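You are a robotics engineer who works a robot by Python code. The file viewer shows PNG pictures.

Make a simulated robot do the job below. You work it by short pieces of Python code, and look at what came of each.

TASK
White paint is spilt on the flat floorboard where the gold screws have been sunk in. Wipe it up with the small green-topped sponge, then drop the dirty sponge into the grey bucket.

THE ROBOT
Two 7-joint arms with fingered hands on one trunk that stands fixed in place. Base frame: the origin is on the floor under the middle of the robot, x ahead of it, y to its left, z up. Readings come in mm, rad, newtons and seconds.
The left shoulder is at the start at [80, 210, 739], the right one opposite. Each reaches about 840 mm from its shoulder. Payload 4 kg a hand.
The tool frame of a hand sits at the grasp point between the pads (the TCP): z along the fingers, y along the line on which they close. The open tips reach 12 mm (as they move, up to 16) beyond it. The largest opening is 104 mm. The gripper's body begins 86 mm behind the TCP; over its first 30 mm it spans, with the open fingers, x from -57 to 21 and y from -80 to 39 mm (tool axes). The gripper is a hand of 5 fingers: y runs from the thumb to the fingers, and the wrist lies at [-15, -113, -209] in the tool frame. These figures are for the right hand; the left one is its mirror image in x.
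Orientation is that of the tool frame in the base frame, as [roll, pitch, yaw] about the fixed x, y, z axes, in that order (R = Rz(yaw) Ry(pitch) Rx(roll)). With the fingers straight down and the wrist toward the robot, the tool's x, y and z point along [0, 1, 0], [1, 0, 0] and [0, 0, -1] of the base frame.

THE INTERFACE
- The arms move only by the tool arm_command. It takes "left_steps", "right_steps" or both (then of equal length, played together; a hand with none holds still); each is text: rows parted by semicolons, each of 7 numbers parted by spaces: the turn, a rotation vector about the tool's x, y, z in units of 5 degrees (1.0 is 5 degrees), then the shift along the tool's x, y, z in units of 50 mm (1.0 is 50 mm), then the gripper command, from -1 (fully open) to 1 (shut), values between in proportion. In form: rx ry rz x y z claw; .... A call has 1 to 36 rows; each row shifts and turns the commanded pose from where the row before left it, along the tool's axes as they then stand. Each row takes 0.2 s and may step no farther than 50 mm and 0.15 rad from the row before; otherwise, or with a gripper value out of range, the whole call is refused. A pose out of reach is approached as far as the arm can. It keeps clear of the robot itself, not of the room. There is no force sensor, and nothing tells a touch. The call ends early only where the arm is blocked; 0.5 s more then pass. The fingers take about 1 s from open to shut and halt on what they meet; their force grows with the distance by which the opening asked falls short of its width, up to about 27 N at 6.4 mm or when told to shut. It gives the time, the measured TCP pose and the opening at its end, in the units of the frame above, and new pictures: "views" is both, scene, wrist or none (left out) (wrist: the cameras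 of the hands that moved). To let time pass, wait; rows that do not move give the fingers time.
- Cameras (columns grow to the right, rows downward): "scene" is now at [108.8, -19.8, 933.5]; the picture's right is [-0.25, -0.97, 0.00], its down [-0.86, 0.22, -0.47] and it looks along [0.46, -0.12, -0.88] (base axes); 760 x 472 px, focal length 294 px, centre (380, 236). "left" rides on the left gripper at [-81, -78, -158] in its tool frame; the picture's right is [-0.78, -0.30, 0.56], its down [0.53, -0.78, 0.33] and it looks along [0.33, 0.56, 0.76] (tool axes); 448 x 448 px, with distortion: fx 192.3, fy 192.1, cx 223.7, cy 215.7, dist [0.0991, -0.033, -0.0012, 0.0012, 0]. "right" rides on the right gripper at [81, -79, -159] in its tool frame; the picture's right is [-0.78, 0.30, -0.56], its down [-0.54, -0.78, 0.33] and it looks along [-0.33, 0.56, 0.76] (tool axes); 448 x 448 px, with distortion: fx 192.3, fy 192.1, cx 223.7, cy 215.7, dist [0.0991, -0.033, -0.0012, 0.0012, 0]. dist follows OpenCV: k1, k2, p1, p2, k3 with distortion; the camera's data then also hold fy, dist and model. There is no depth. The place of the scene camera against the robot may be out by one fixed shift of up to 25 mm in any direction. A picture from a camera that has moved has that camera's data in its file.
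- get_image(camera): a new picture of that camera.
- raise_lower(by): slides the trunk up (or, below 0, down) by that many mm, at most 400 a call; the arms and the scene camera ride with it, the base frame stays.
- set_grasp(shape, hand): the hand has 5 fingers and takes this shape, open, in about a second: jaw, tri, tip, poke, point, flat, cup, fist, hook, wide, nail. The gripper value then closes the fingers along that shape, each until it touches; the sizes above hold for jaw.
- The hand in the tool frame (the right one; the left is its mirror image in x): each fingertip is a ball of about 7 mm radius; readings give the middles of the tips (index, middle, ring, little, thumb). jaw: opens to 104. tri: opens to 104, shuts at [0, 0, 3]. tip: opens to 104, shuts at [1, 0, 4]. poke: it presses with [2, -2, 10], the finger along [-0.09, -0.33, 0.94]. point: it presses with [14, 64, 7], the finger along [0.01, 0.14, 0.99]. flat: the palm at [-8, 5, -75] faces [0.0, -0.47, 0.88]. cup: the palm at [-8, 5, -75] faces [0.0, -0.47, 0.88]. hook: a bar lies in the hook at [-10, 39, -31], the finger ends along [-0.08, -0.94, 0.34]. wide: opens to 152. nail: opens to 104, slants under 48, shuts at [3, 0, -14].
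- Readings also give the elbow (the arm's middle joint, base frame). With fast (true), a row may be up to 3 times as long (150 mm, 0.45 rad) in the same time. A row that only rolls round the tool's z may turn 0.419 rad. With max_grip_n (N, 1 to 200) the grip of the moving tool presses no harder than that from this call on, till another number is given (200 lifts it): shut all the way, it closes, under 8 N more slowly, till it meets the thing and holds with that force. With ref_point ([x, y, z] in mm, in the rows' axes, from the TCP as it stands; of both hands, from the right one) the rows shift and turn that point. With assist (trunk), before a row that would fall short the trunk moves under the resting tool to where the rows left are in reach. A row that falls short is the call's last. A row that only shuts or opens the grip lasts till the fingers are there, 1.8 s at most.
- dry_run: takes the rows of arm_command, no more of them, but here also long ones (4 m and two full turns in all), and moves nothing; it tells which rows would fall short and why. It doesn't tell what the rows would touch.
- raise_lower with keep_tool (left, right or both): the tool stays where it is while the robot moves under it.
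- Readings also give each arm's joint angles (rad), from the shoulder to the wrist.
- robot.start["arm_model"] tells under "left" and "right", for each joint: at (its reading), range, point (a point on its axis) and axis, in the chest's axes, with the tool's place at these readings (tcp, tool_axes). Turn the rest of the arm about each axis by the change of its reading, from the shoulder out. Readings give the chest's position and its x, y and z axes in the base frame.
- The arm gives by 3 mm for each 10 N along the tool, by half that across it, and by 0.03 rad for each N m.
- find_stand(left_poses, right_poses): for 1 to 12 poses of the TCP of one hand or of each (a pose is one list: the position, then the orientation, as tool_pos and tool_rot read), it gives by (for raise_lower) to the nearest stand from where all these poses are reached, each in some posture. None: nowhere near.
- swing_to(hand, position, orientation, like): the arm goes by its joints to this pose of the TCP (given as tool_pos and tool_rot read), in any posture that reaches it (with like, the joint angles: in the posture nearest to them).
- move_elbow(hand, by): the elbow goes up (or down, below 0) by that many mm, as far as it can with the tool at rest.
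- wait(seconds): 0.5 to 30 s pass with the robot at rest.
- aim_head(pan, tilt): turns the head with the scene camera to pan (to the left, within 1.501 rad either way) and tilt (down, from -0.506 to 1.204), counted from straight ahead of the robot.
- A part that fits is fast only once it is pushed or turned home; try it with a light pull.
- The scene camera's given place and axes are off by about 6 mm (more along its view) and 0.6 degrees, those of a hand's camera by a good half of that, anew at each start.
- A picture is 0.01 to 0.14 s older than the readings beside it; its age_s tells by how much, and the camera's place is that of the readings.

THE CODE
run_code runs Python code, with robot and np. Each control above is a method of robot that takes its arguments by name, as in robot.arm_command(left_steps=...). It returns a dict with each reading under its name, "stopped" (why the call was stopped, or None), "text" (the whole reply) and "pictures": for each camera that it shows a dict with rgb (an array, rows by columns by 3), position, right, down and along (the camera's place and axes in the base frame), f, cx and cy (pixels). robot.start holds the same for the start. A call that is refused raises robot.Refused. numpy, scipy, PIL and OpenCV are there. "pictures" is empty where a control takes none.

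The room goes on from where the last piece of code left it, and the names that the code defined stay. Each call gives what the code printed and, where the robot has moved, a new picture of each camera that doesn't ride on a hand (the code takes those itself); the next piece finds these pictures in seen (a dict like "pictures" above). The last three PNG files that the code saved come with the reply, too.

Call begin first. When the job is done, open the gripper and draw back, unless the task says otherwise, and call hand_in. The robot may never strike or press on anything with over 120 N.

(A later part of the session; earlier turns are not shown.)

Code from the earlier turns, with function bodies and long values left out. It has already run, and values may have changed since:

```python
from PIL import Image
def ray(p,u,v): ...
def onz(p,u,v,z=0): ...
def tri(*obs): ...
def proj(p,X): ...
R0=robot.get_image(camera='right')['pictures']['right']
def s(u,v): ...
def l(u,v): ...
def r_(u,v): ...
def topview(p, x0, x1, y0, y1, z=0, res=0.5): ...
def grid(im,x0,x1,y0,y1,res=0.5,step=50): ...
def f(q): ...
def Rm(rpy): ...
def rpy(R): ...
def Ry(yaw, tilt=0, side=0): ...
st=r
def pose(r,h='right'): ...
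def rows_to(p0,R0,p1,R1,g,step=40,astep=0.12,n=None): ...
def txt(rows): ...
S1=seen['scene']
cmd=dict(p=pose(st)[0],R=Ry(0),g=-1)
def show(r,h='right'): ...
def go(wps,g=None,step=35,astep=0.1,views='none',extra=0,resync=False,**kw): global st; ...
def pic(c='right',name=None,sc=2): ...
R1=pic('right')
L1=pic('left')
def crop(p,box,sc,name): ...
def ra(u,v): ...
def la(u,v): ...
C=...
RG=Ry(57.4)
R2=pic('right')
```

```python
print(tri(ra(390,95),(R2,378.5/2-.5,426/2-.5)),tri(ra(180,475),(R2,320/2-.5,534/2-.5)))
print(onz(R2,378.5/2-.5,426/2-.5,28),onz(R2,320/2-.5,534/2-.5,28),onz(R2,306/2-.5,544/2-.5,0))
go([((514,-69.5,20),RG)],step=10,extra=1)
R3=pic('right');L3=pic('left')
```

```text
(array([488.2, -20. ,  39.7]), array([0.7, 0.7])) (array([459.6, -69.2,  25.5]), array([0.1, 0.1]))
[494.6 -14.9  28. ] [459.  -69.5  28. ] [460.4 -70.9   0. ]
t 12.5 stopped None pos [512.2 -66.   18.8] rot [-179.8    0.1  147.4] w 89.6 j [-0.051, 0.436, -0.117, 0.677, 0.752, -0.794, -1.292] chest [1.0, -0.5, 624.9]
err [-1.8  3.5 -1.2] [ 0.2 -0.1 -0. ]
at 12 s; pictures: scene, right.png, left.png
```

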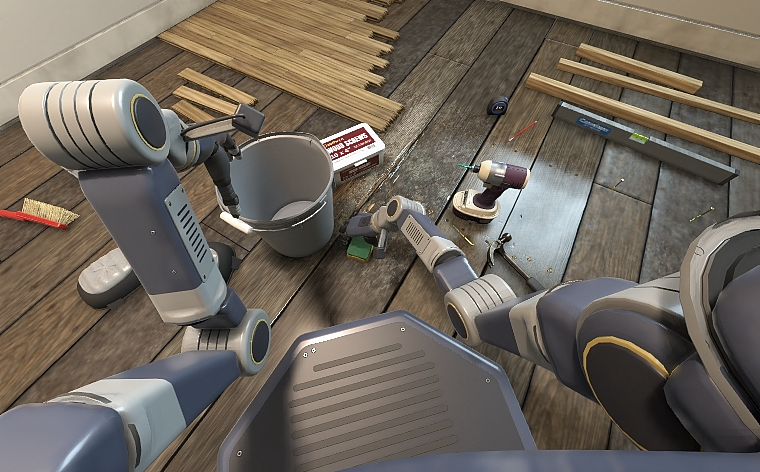

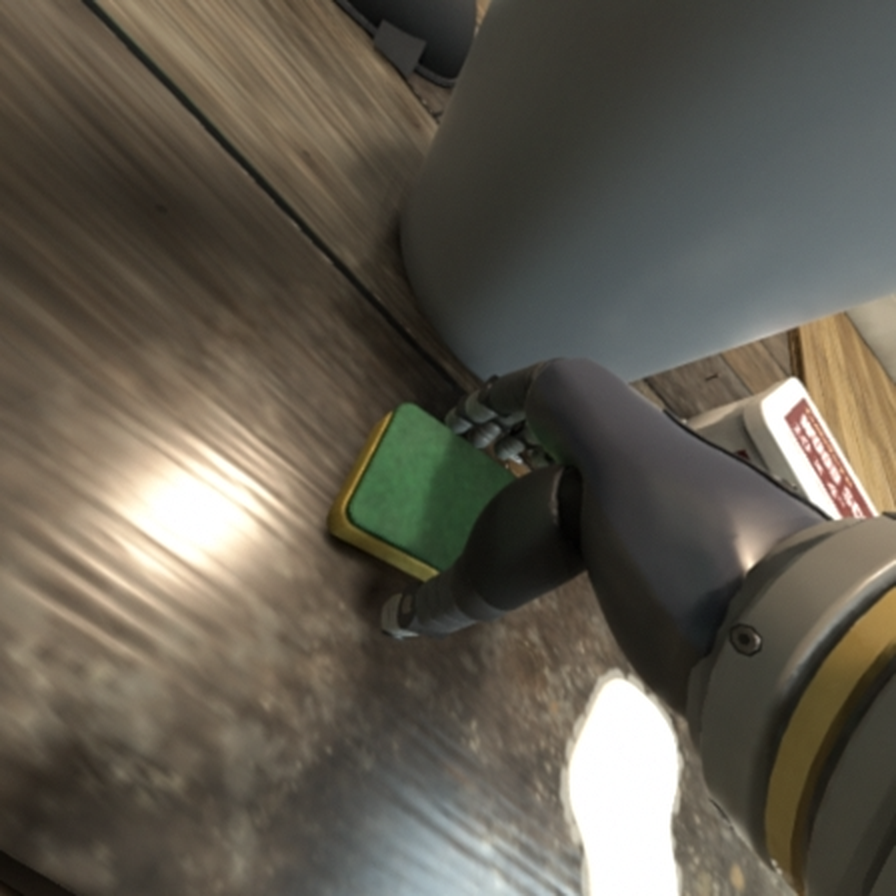

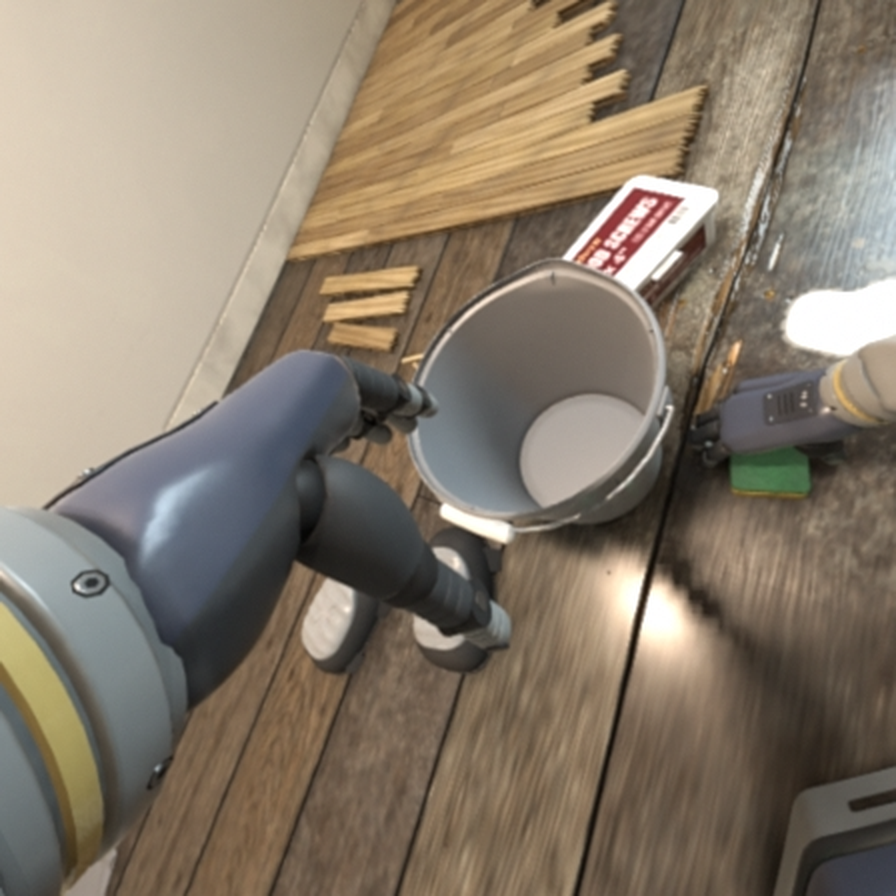

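```python
print(onz(R3,404/2-.5,399/2-.5,28),onz(R3,341/2-.5,519/2-.5,28))
go([((514.5,-69.5,21),RG)],g=-0.5)
go([(cmd['p'],None)],g=-0.3,extra=1);print(st['right_fingertips'])
go([(cmd['p'],None)],g=1,extra=2,max_grip_n=20);print(st['right_fingertips'])
R4=pic('right');L4=pic('left')
```

```text
[492.5 -15.3  28. ] [456.7 -69.5  28. ]
t 13.2 stopped None pos [513.7 -65.5  20.3] rot [-179.8    0.1  147.4] w 77.6 j [-0.051, 0.442, -0.117, 0.675, 0.752, -0.796, -1.29] chest [1.0, -0.5, 624.9]
err [-0.8  4.  -0.7] [ 0.2 -0.1 -0. ]
t 14.4 stopped None pos [513.7 -65.5  20.3] rot [-179.8    0.1  147.4] w 70.5 j [-0.051, 0.442, -0.117, 0.675, 0.752, -0.796, -1.29] chest [1.0, -0.5, 624.9]
err [-0.8  4.  -0.7] [ 0.2 -0.1 -0. ]
[[5.9, 41.4, 3.5], [-11.2, 41.3, 3.6], [-27.4, 42.0, -0.6], [-43.3, 42.6, -12.6], [-1.6, -43.8, 2.4]]
t 15.7 stopped None pos [513.7 -65.5  20.5] rot [-179.8    0.1  147.4] w 49.8 j [-0.051, 0.442, -0.117, 0.675, 0.752, -0.796, -1.29] chest [1.0, -0.5, 625.0]
err [-0.8  4.  -0.5] [ 0.2 -0.1 -0. ]
[[6.0, 26.2, 4.5], [-11.1, 26.0, 4.9], [-28.4, 26.1, 1.1], [-42.3, 23.4, -11.8], [0.1, -43.1, 2.9]]
at 17 s; pictures: scene, right.png, left.png
```

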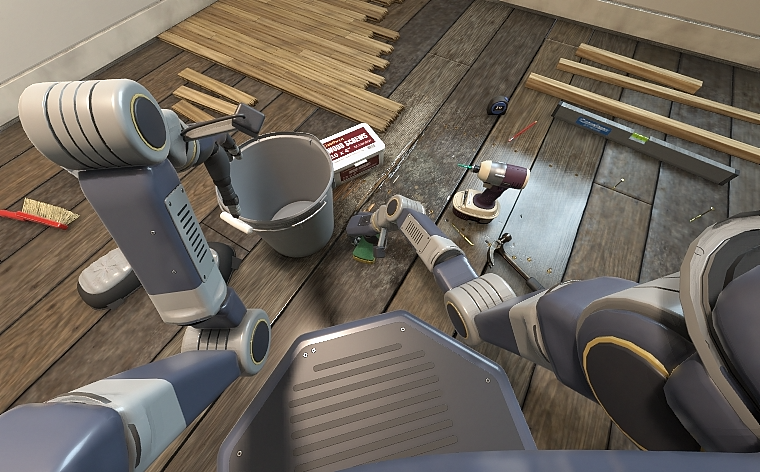

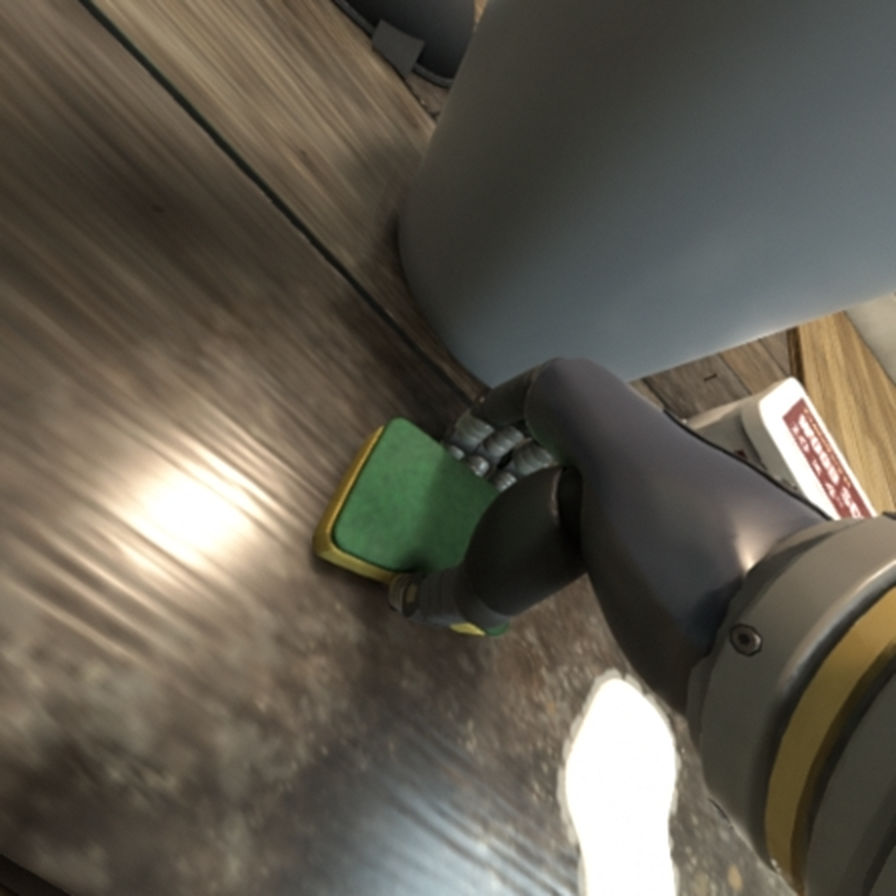

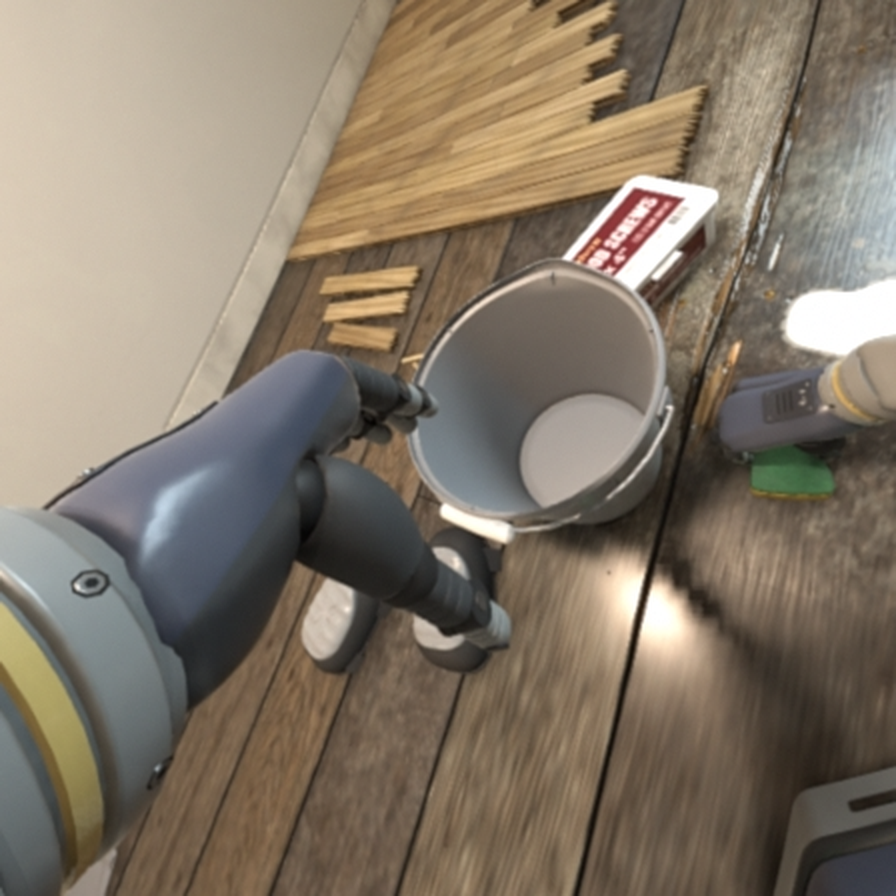

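```python
def totool(P,r=None):
    p,R=pose(r or st);return R.T@(np.array(P)-p)
for n,(u,v,z) in dict(nl=(394,414,28),nr=(326,541,28),nrb=(310,553,0),fr=(505,637,28)).items(): print(n,totool(onz(R4,u/2-.5,v/2-.5,z)))
B=(520,720,-340,-130)
ims=[grid(topview(p,*B,res=0.42),*B,res=0.42,step=20) for p in (R2,R4,L4)]
Image.fromarray(np.hstack(ims)).save('a.png')
ims=[grid(topview(p,*B,res=0.42),*B,res=0.42,step=20) for p in (R0,R1,S1)]
Image.fromarray(np.hstack(ims)).save('b.png')
```

```text
nl [43.8 21.3 -7.6]
nr [ 45.  -43.   -7.4]
nrb [ 42.3 -43.5  20.6]
fr [-47.2 -44.8  -7.3]
at 17 s; pictures: a.png, b.png
```

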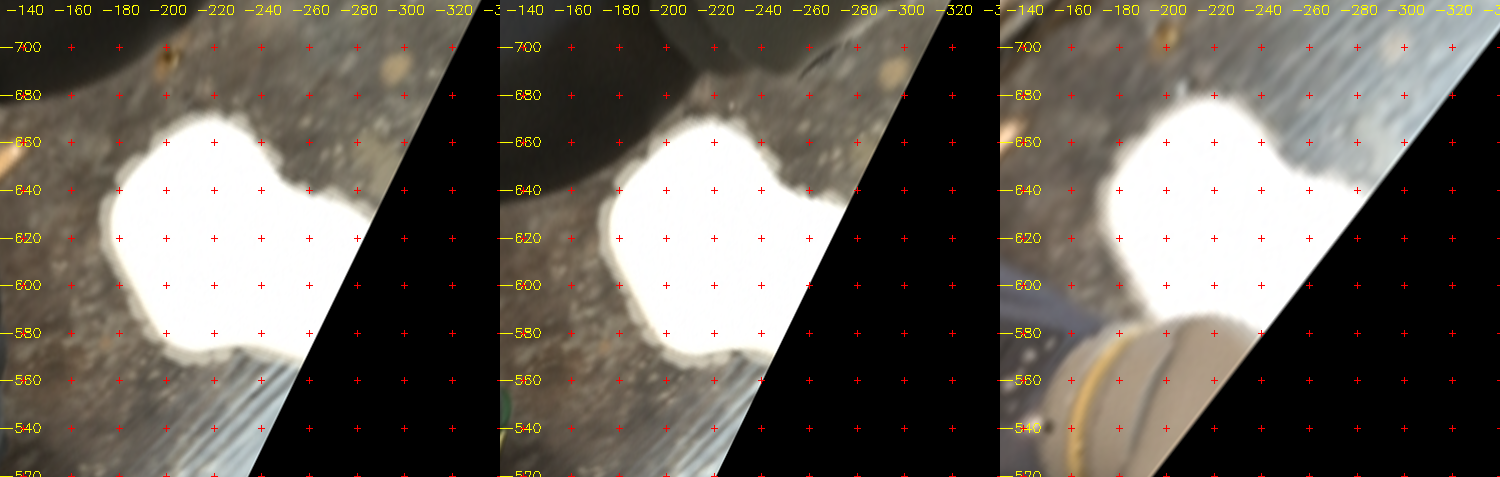

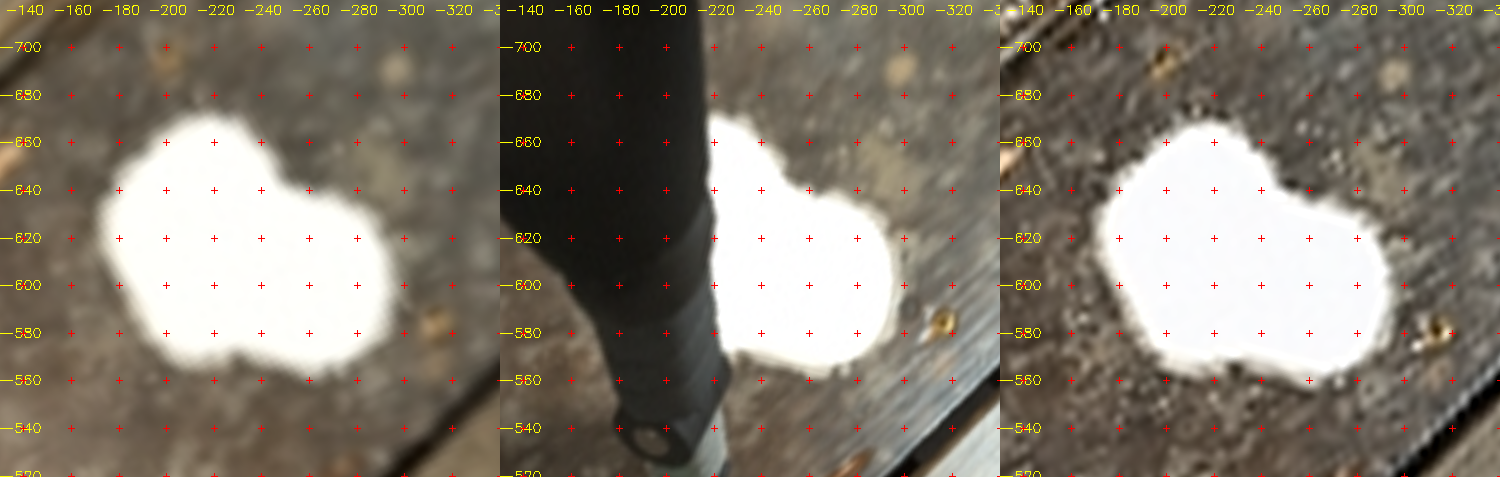

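```python
go([(cmd['p'],None)],g=-0.95,extra=2)
R5=pic('right')
RG5=Ry(57.4,5)
p=cmd['p']+RG@np.array([-4,-17,0])+[0,0,1.5]
go([(p,RG5)],step=8,extra=1)
R5=pic('right')
for g in (-0.6,-0.4,-0.25,-0.1):
    go([(cmd['p'],None)],g=g,extra=1);print(st['right_fingertips'])
R6=pic('right');L6=pic('left')
```

```text
t 19.7 stopped None pos [513.3 -65.8  20.6] rot [-179.8    0.1  147.4] w 96.4 j [-0.049, 0.44, -0.117, 0.679, 0.75, -0.796, -1.29] chest [1.0, -0.5, 624.9]
err [-1.2  3.7 -0.4] [ 0.2 -0.1 -0. ]
t 20.9 stopped None pos [507.7 -84.5  22.5] rot [175.1   0.1 147.4] w 96.4 j [0.017, 0.377, -0.073, 0.731, 0.869, -0.827, -1.466] chest [1.0, -0.6, 624.9]
err [-1.   1.5  0. ] [ 0.1 -0.1  0. ]
t 22.1 stopped None pos [507.6 -84.4  22.4] rot [175.1   0.1 147.4] w 84.8 j [0.017, 0.377, -0.075, 0.731, 0.867, -0.827, -1.464] chest [1.0, -0.6, 624.9]
err [-1.1  1.6 -0.1] [ 0.1 -0.1  0. ]
[[6.4, 48.0, 4.6], [-11.5, 49.4, 4.7], [-27.3, 48.5, 1.3], [-42.1, 46.1, -14.5], [0.1, -49.6, 3.1]]
t 23.2 stopped None pos [507.6 -84.4  22.4] rot [175.1   0.1 147.4] w 74.2 j [0.017, 0.377, -0.075, 0.731, 0.867, -0.827, -1.464] chest [1.0, -0.6, 624.9]
err [-1.1  1.6 -0.1] [ 0.1 -0.1  0. ]
[[5.8, 43.5, 3.4], [-11.5, 43.1, 3.7], [-27.0, 42.9, 0.1], [-41.6, 41.0, -11.7], [-0.1, -43.0, 3.2]]
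t 24.5 stopped None pos [507.6 -84.4  22.4] rot [175.1   0.1 147.4] w 66.8 j [0.017, 0.377, -0.075, 0.731, 0.867, -0.827, -1.464] chest [1.0, -0.6, 624.9]
err [-1.1  1.6 -0.1] [ 0.1 -0.1  0. ]
[[6.3, 39.9, 4.4], [-11.7, 39.9, 3.9], [-26.6, 39.8, -1.1], [-41.6, 42.6, -12.0], [-0.3, -41.8, 2.6]]
t 26.6 stopped None pos [506.8 -83.8  23. ] rot [175.1   0.1 147.4] w 43.5 j [0.017, 0.375, -0.073, 0.73, 0.871, -0.827, -1.47] chest [0.9, -0.6, 625.0]
err [-1.9  2.2  0.5] [ 0.1 -0.1  0. ]
[[6.6, 29.0, 3.7], [-10.3, 29.3, 3.9], [-27.9, 24.7, 1.5], [-43.2, 24.1, -12.8], [0.9, -33.0, 2.0]]
at 27 s; pictures: scene, right.png, left.png
```

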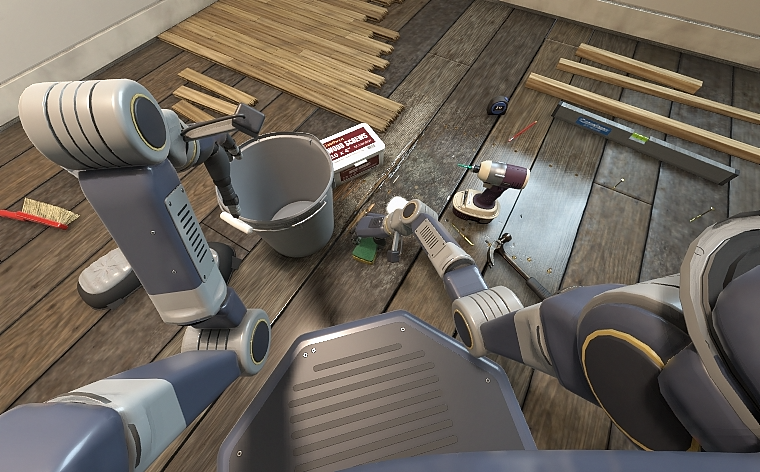

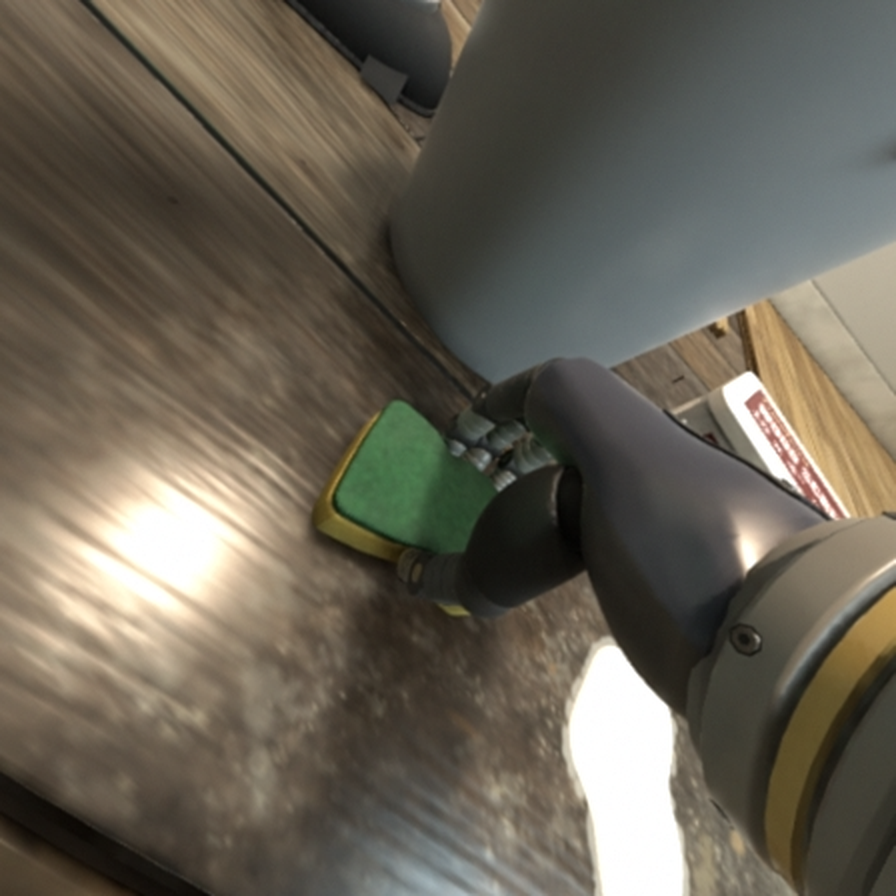

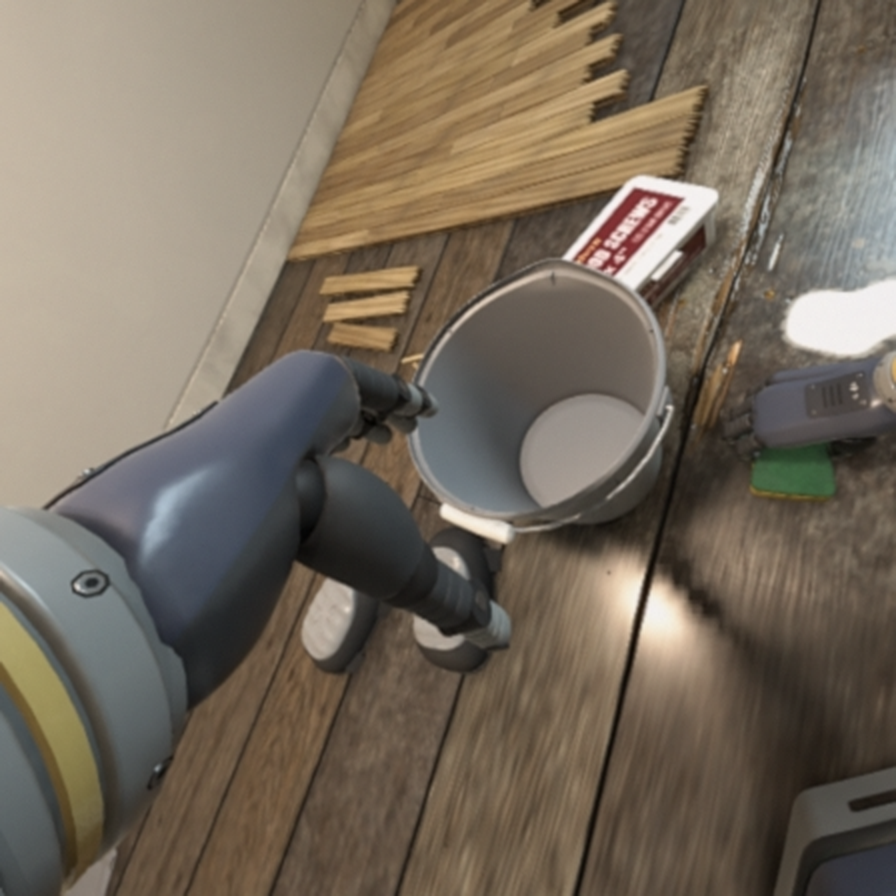

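```python
for n,(u,v,z) in dict(nl=(396,396,28),nr=(328,508,28),nrb=(310,527,0)).items(): print(n,totool(onz(R6,u/2-.5,v/2-.5,z)))
st_g=st
go([(cmd['p']+[0,0,20],None),((505,-130,55),None)],step=12,extra=1);print(st['right_fingertips'])
R7=pic('right');L7=pic('left')
```

```text
nl [45.6 36.  -2. ]
nr [ 50.2 -30.7  -7.8]
nrb [ 47.6 -32.7  20.2]
t 28.8 stopped None pos [ 502.6 -125.8   56. ] rot [175.1   0.  147.4] w 43.3 j [0.129, 0.325, -0.054, 0.915, 0.796, -1.0, -1.443] chest [1.0, -0.6, 624.9]
err [-2.4  4.2  1. ] [ 0.1 -0.   0. ]
[[5.8, 29.4, 5.3], [-11.2, 28.2, 4.4], [-27.8, 23.9, 0.8], [-43.2, 24.1, -12.8], [1.7, -34.1, 4.4]]
at 29 s; pictures: scene, right.png, left.png
```

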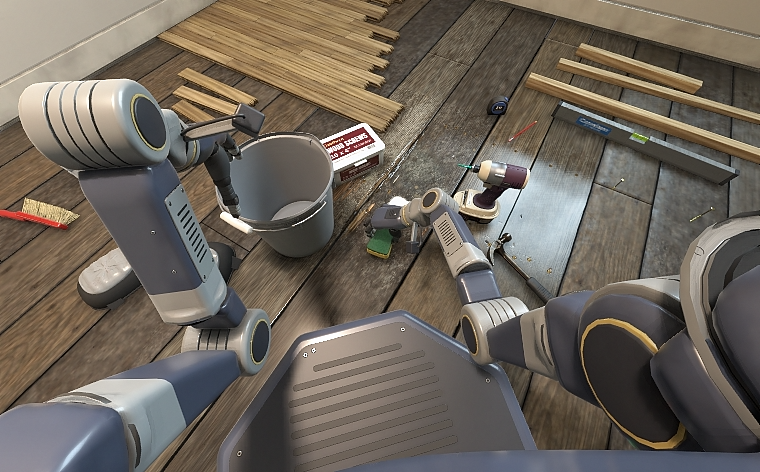

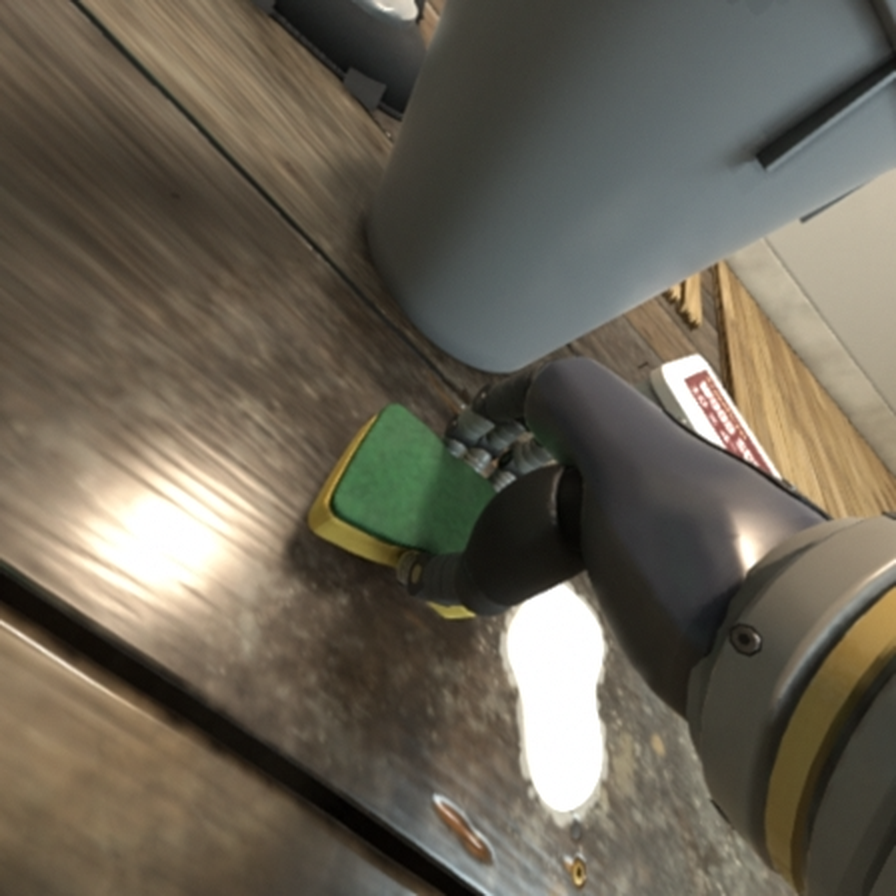

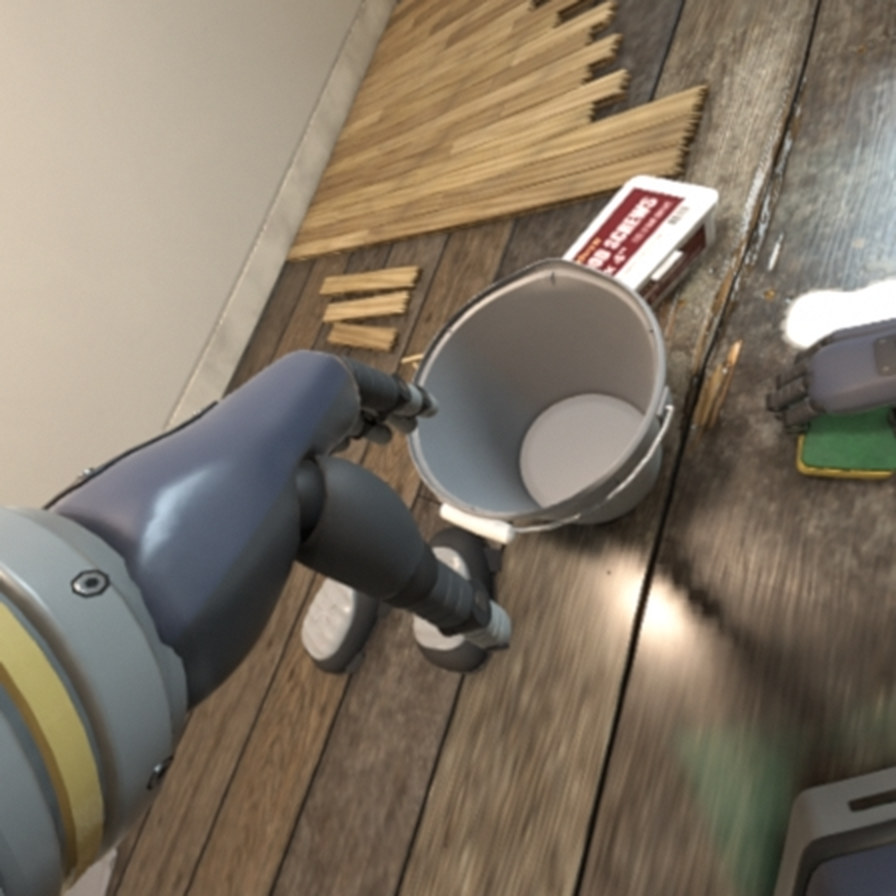

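```python
RW=Ry(0,5)
go([((560,-200,55),RW),((620,-205,50),RW)],step=20,resync=True,extra=1)
p0,Rr=pose(st)
for x in (640,645,650,655):
    r=robot.dry_run(right_steps=txt(rows_to(p0,Rr,(x,-210,19),RW,cmd['g'])))
    print(x,r['text'].split('\n')[0])
R8=pic('right')
```

```text
t 32.3 stopped None pos [ 622.9 -207.9   48.9] rot [175.    0.2  89.7] w 43.3 j [-0.026, 0.51, 0.124, 0.642, 0.014, -0.415, -0.113] chest [1.1, -0.6, 624.9]
err [ 2.9 -2.9 -1.1] [ 0.  -0.2  0.3]
640 every row is in reach
645 every row is in reach
650 every row is in reach
655 every row is in reach
at 32 s; pictures: scene, right.png
```

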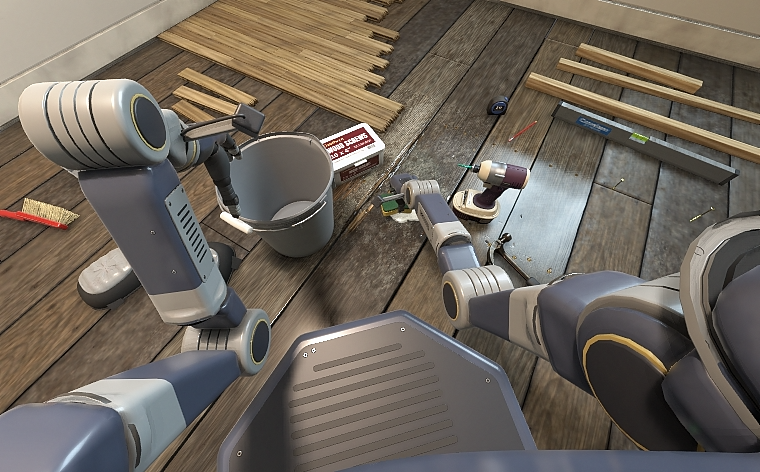

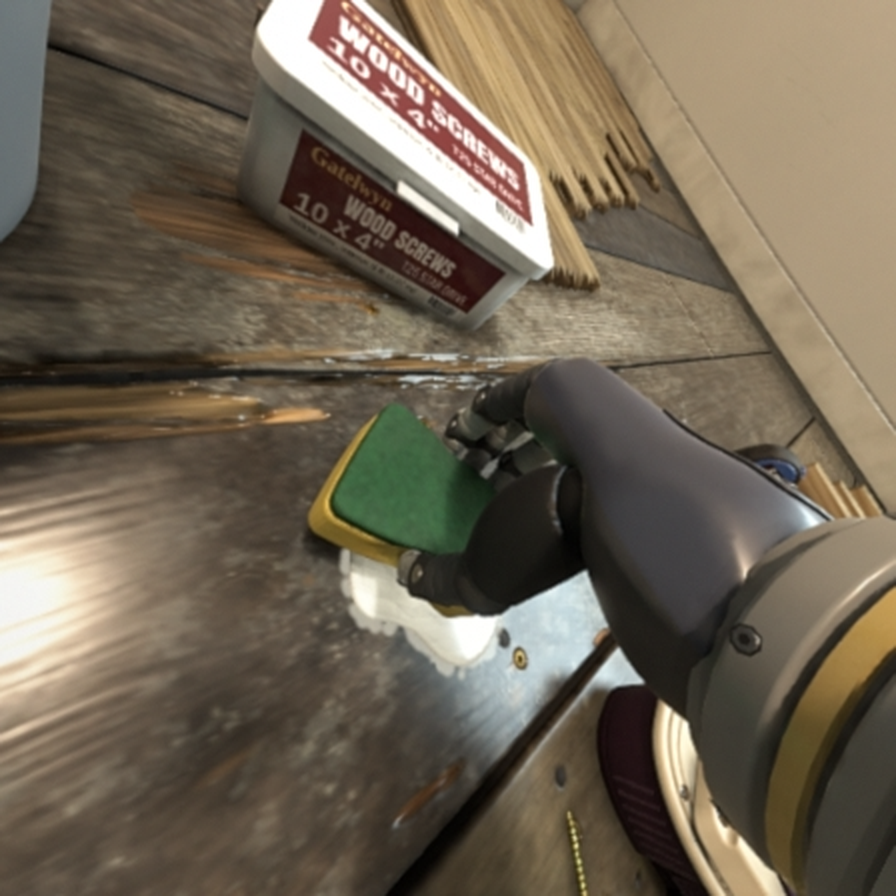

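```python
go([((649,-208,38),RW),((649,-208,20),RW)],step=8,resync=True,extra=1);print(st['right_fingertips'])
R9=pic('right')
```

```text
t 34.3 stopped None pos [ 648.  -206.5   20.7] rot [174.9  -0.3  89.8] w 43.8 j [0.017, 0.752, 0.11, 0.143, 0.082, -0.159, -0.197] chest [1.0, -0.6, 625.0]
err [-1.   1.5  0.7] [-0.1  0.3  0.2]
[[5.8, 29.4, 5.3], [-11.2, 28.2, 4.4], [-27.8, 23.9, 0.8], [-43.2, 24.1, -12.8], [1.7, -34.1, 4.4]]
at 35 s; pictures: scene, right.png
```

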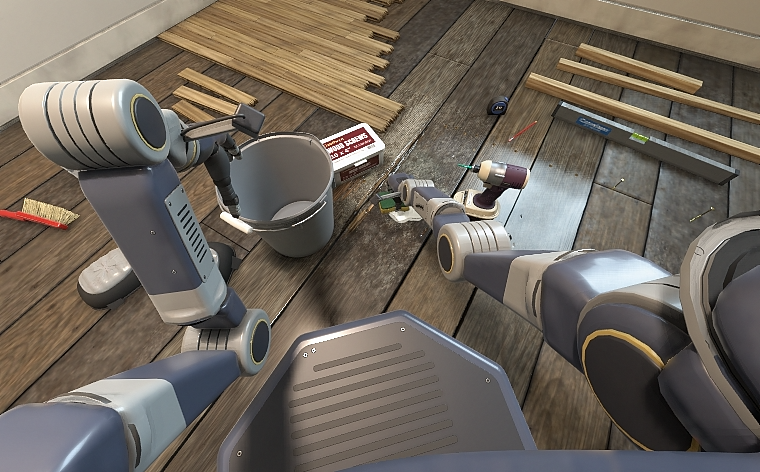

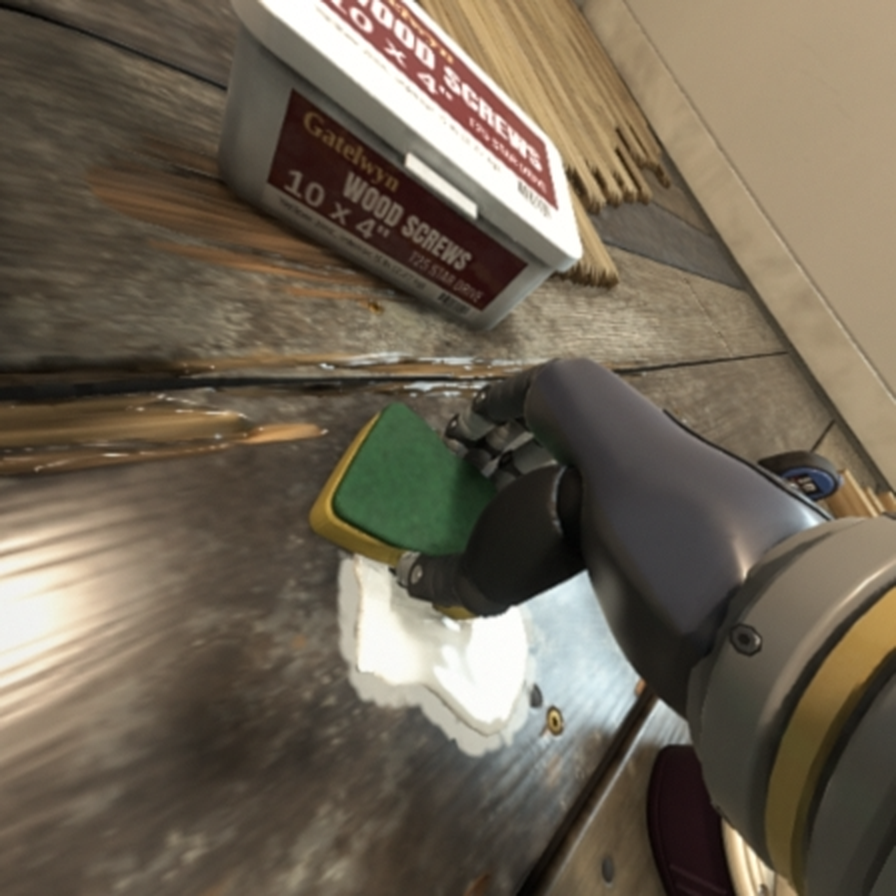

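```python
go([((640,-208,18),RW),((600,-208,18),RW)],step=4,extra=1);print(st['right_fingertips'])
R10=pic('right');L10=pic('left')
```

```text
t 40.3 stopped None pos [ 600.6 -206.4   21.1] rot [174.4  -0.3  90.4] w 43.3 j [-0.016, 0.466, 0.117, 0.593, 0.094, -0.316, -0.192] chest [0.9, -0.6, 625.0]
err [0.6 1.6 3.1] [-0.6  0.3 -0.3]
[[5.8, 29.4, 5.3], [-11.3, 29.0, 3.9], [-27.8, 23.9, 0.8], [-43.2, 24.1, -12.8], [1.1, -33.3, 3.9]]
at 41 s; pictures: scene, right.png, left.png
```

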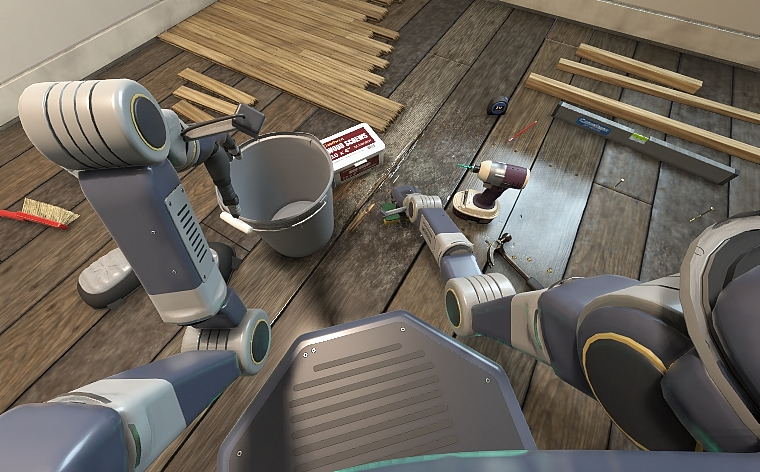

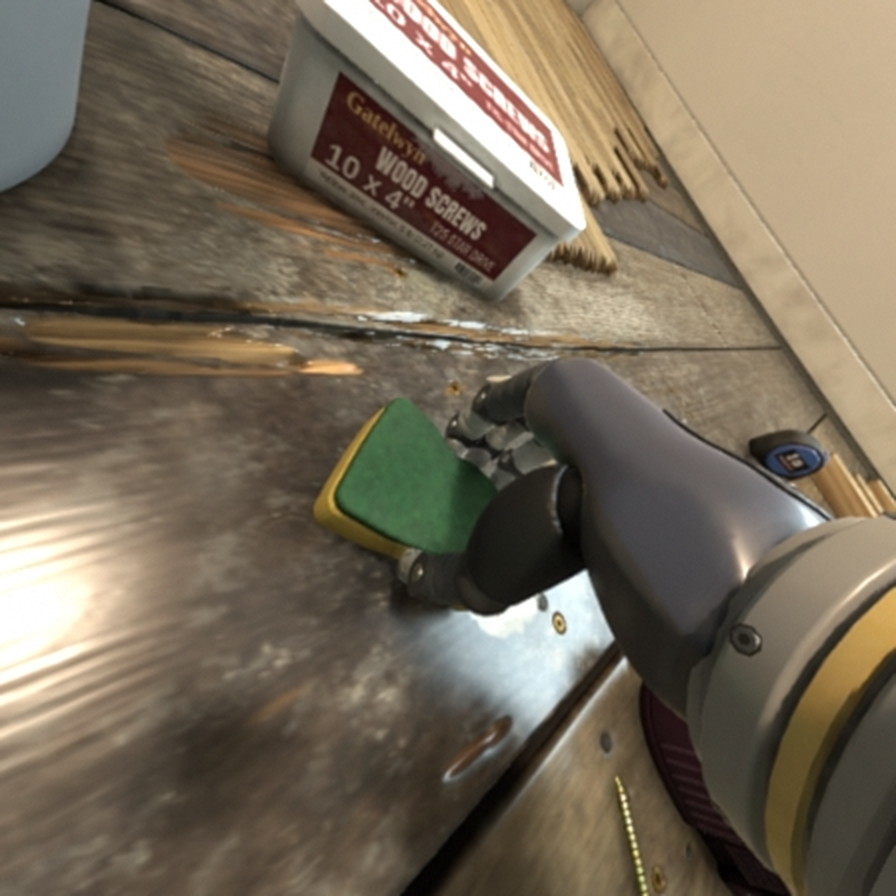

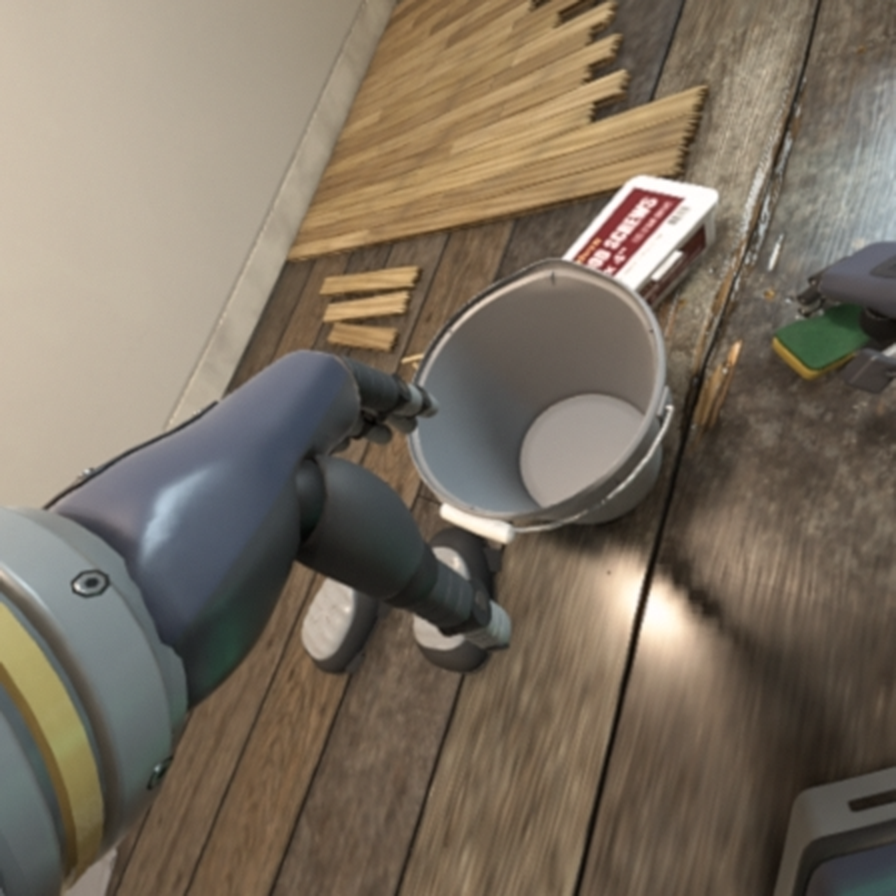

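```python
go([((565,-208,18),RW)],step=4)
go([((565,-208,50),RW),((500,-140,70),Ry(45,5))],step=15,extra=1)
R11=pic('right');L11=pic('left')
```

```text
t 43.4 stopped None pos [ 566.1 -206.3   20.4] rot [174.4  -0.3  90.4] w 43.6 j [-0.031, 0.321, 0.117, 0.787, 0.096, -0.363, -0.175] chest [0.7, -0.6, 625.0]
err [1.1 1.7 2.4] [-0.6  0.3 -0.3]
t 46.3 stopped None pos [ 497.  -140.    68.8] rot [174.5   0.2 135.1] w 43.5 j [0.127, 0.201, -0.033, 1.101, 0.724, -0.915, -1.225] chest [0.9, -0.6, 624.9]
err [-3.   0.  -1.2] [-0.5 -0.2 -0.1]
at 46 s; pictures: scene, right.png, left.png
```

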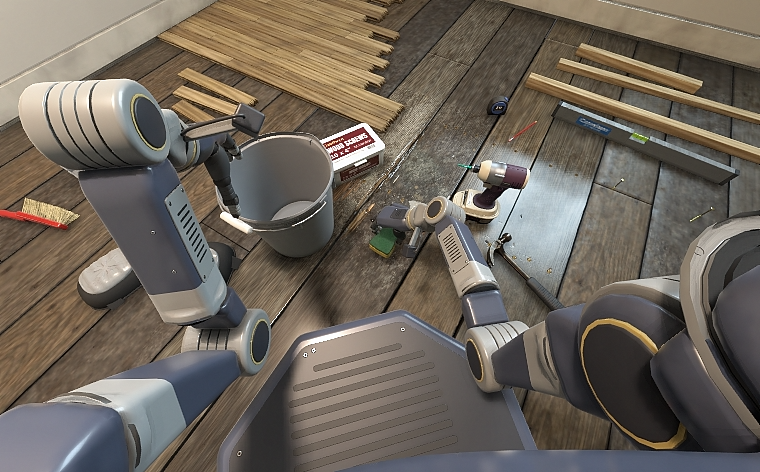

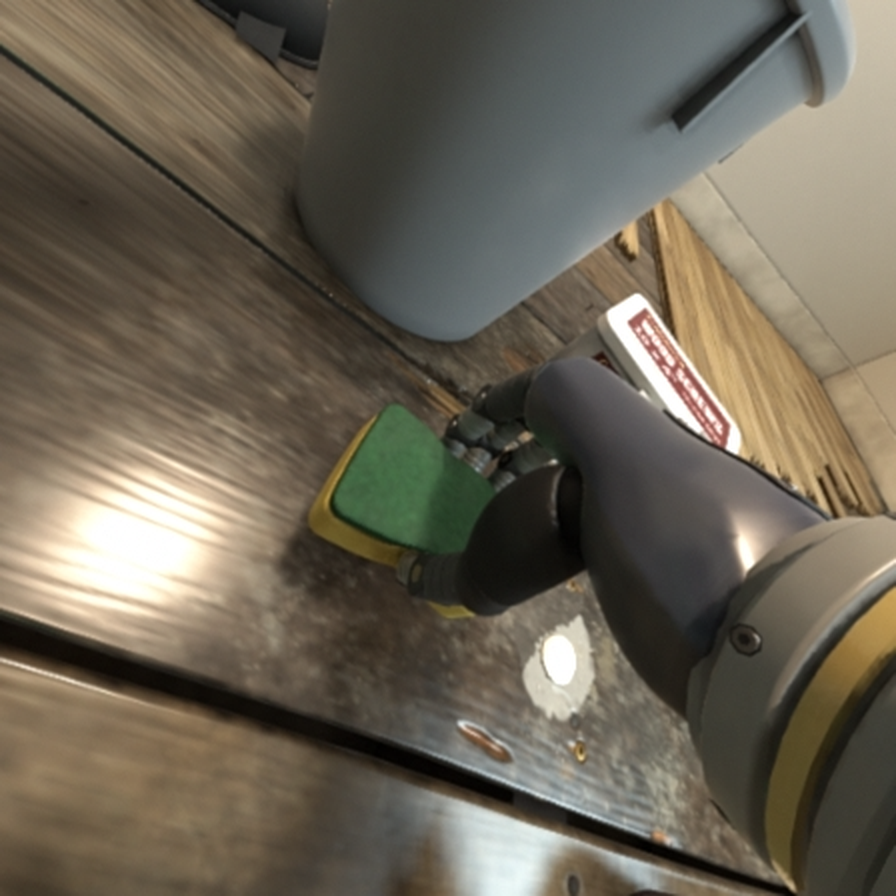

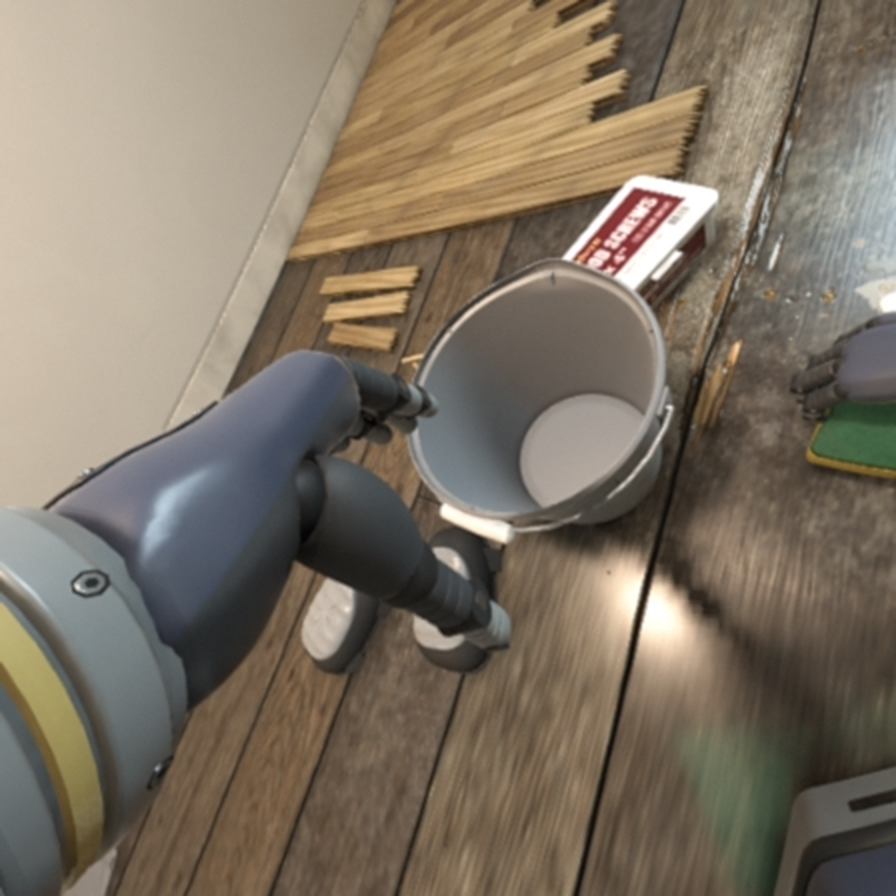

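```python
B=(520,720,-340,-130)
ims=[grid(topview(p,*B,res=0.42),*B,res=0.42,step=20) for p in (R11,L11)]
Image.fromarray(np.hstack(ims)).save('a.png')
go([((570,-230,55),RW),((642,-266,42),RW)],step=18)
go([((642,-266,19),RW),((630,-266,18),RW),((560,-266,18),RW)],step=4,extra=1)
R12=pic('right')
```

```text
t 49.4 stopped None pos [ 640.8 -264.5   40.4] rot [175.   -0.5  90.2] w 43.5 j [0.143, 0.653, 0.082, 0.386, 0.34, -0.335, -0.508] chest [1.2, -0.8, 624.9]
err [-1.2  1.5 -1.6] [-0.   0.5 -0.1]
t 55.3 stopped None pos [ 561.6 -265.4   19.9] rot [174.2  -0.2  90.1] w 43.3 j [0.145, 0.33, 0.101, 0.771, 0.377, -0.396, -0.548] chest [0.7, -0.6, 625.0]
err [1.6 0.6 1.9] [-0.8  0.2 -0.1]
at 55 s; pictures: scene, a.png, right.png
```

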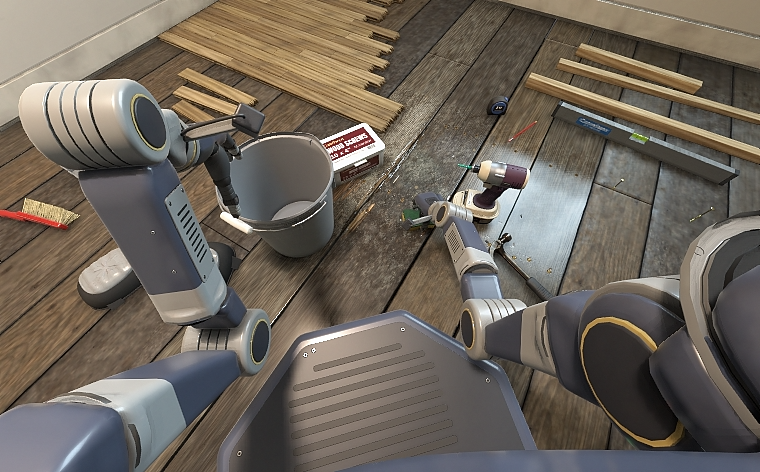

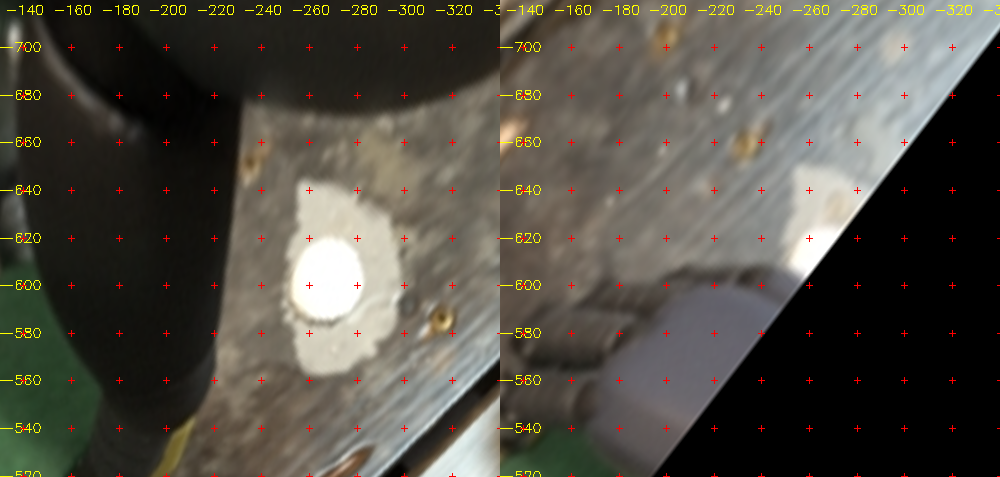

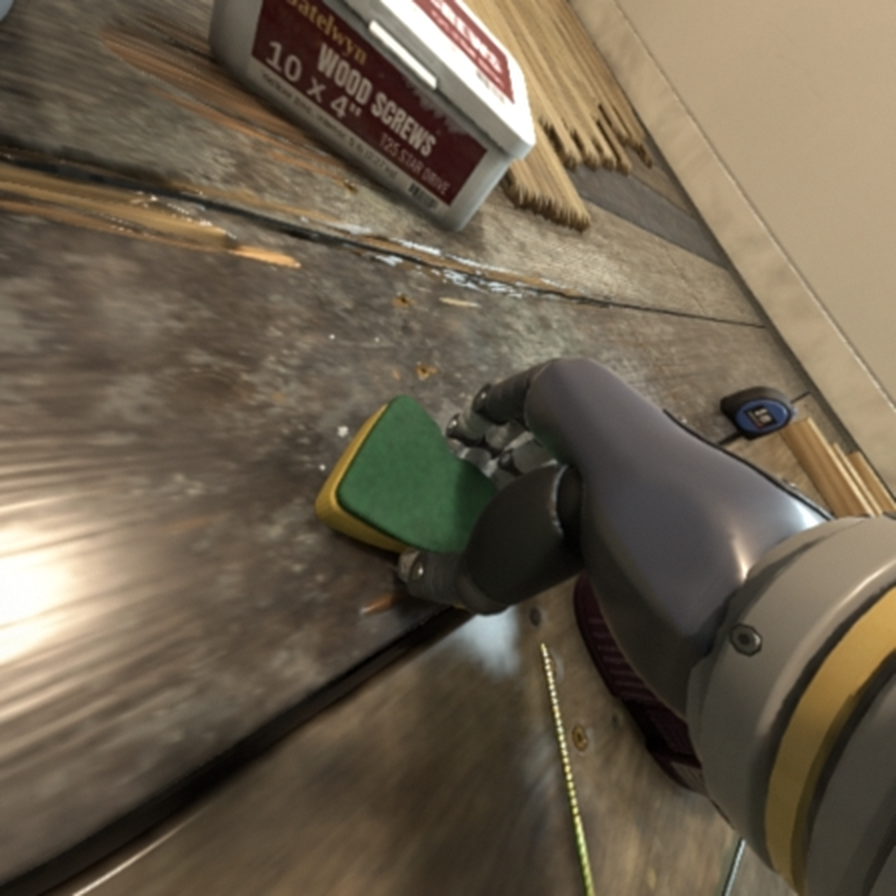

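```python
go([((550,-266,18),RW),((550,-266,45),RW),((540,-280,75),Ry(-10,5))],step=10,extra=1)
R13=pic('right','r1')
go([((510,-140,80),Ry(55,5))],step=20,extra=1)
R14=pic('right','r2')
B=(500,720,-350,-130)
ims=[grid(topview(p,*B,res=0.3),*B,res=0.3,step=20) for p in (R13,R14)]
Image.fromarray(np.hstack(ims)).save('a.png')
```

```text
t 57.4 stopped None pos [ 536.3 -277.1   73.1] rot [174.7  -0.2  80.1] w 43.5 j [0.051, 0.18, 0.169, 1.148, 0.021, -0.588, -0.07] chest [0.9, -0.7, 624.9]
err [-3.7  2.9 -1.9] [-0.3  0.2 -0.1]
t 60.1 stopped None pos [ 507.2 -139.8   79.5] rot [174.9  -0.2 145.4] w 43.5 j [0.14, 0.309, -0.023, 1.011, 0.756, -1.061, -1.377] chest [1.0, -0.7, 624.9]
err [-2.8  0.2 -0.5] [-0.1  0.2 -0.3]
at 60 s; pictures: scene, r1.png, r2.png, a.png
```

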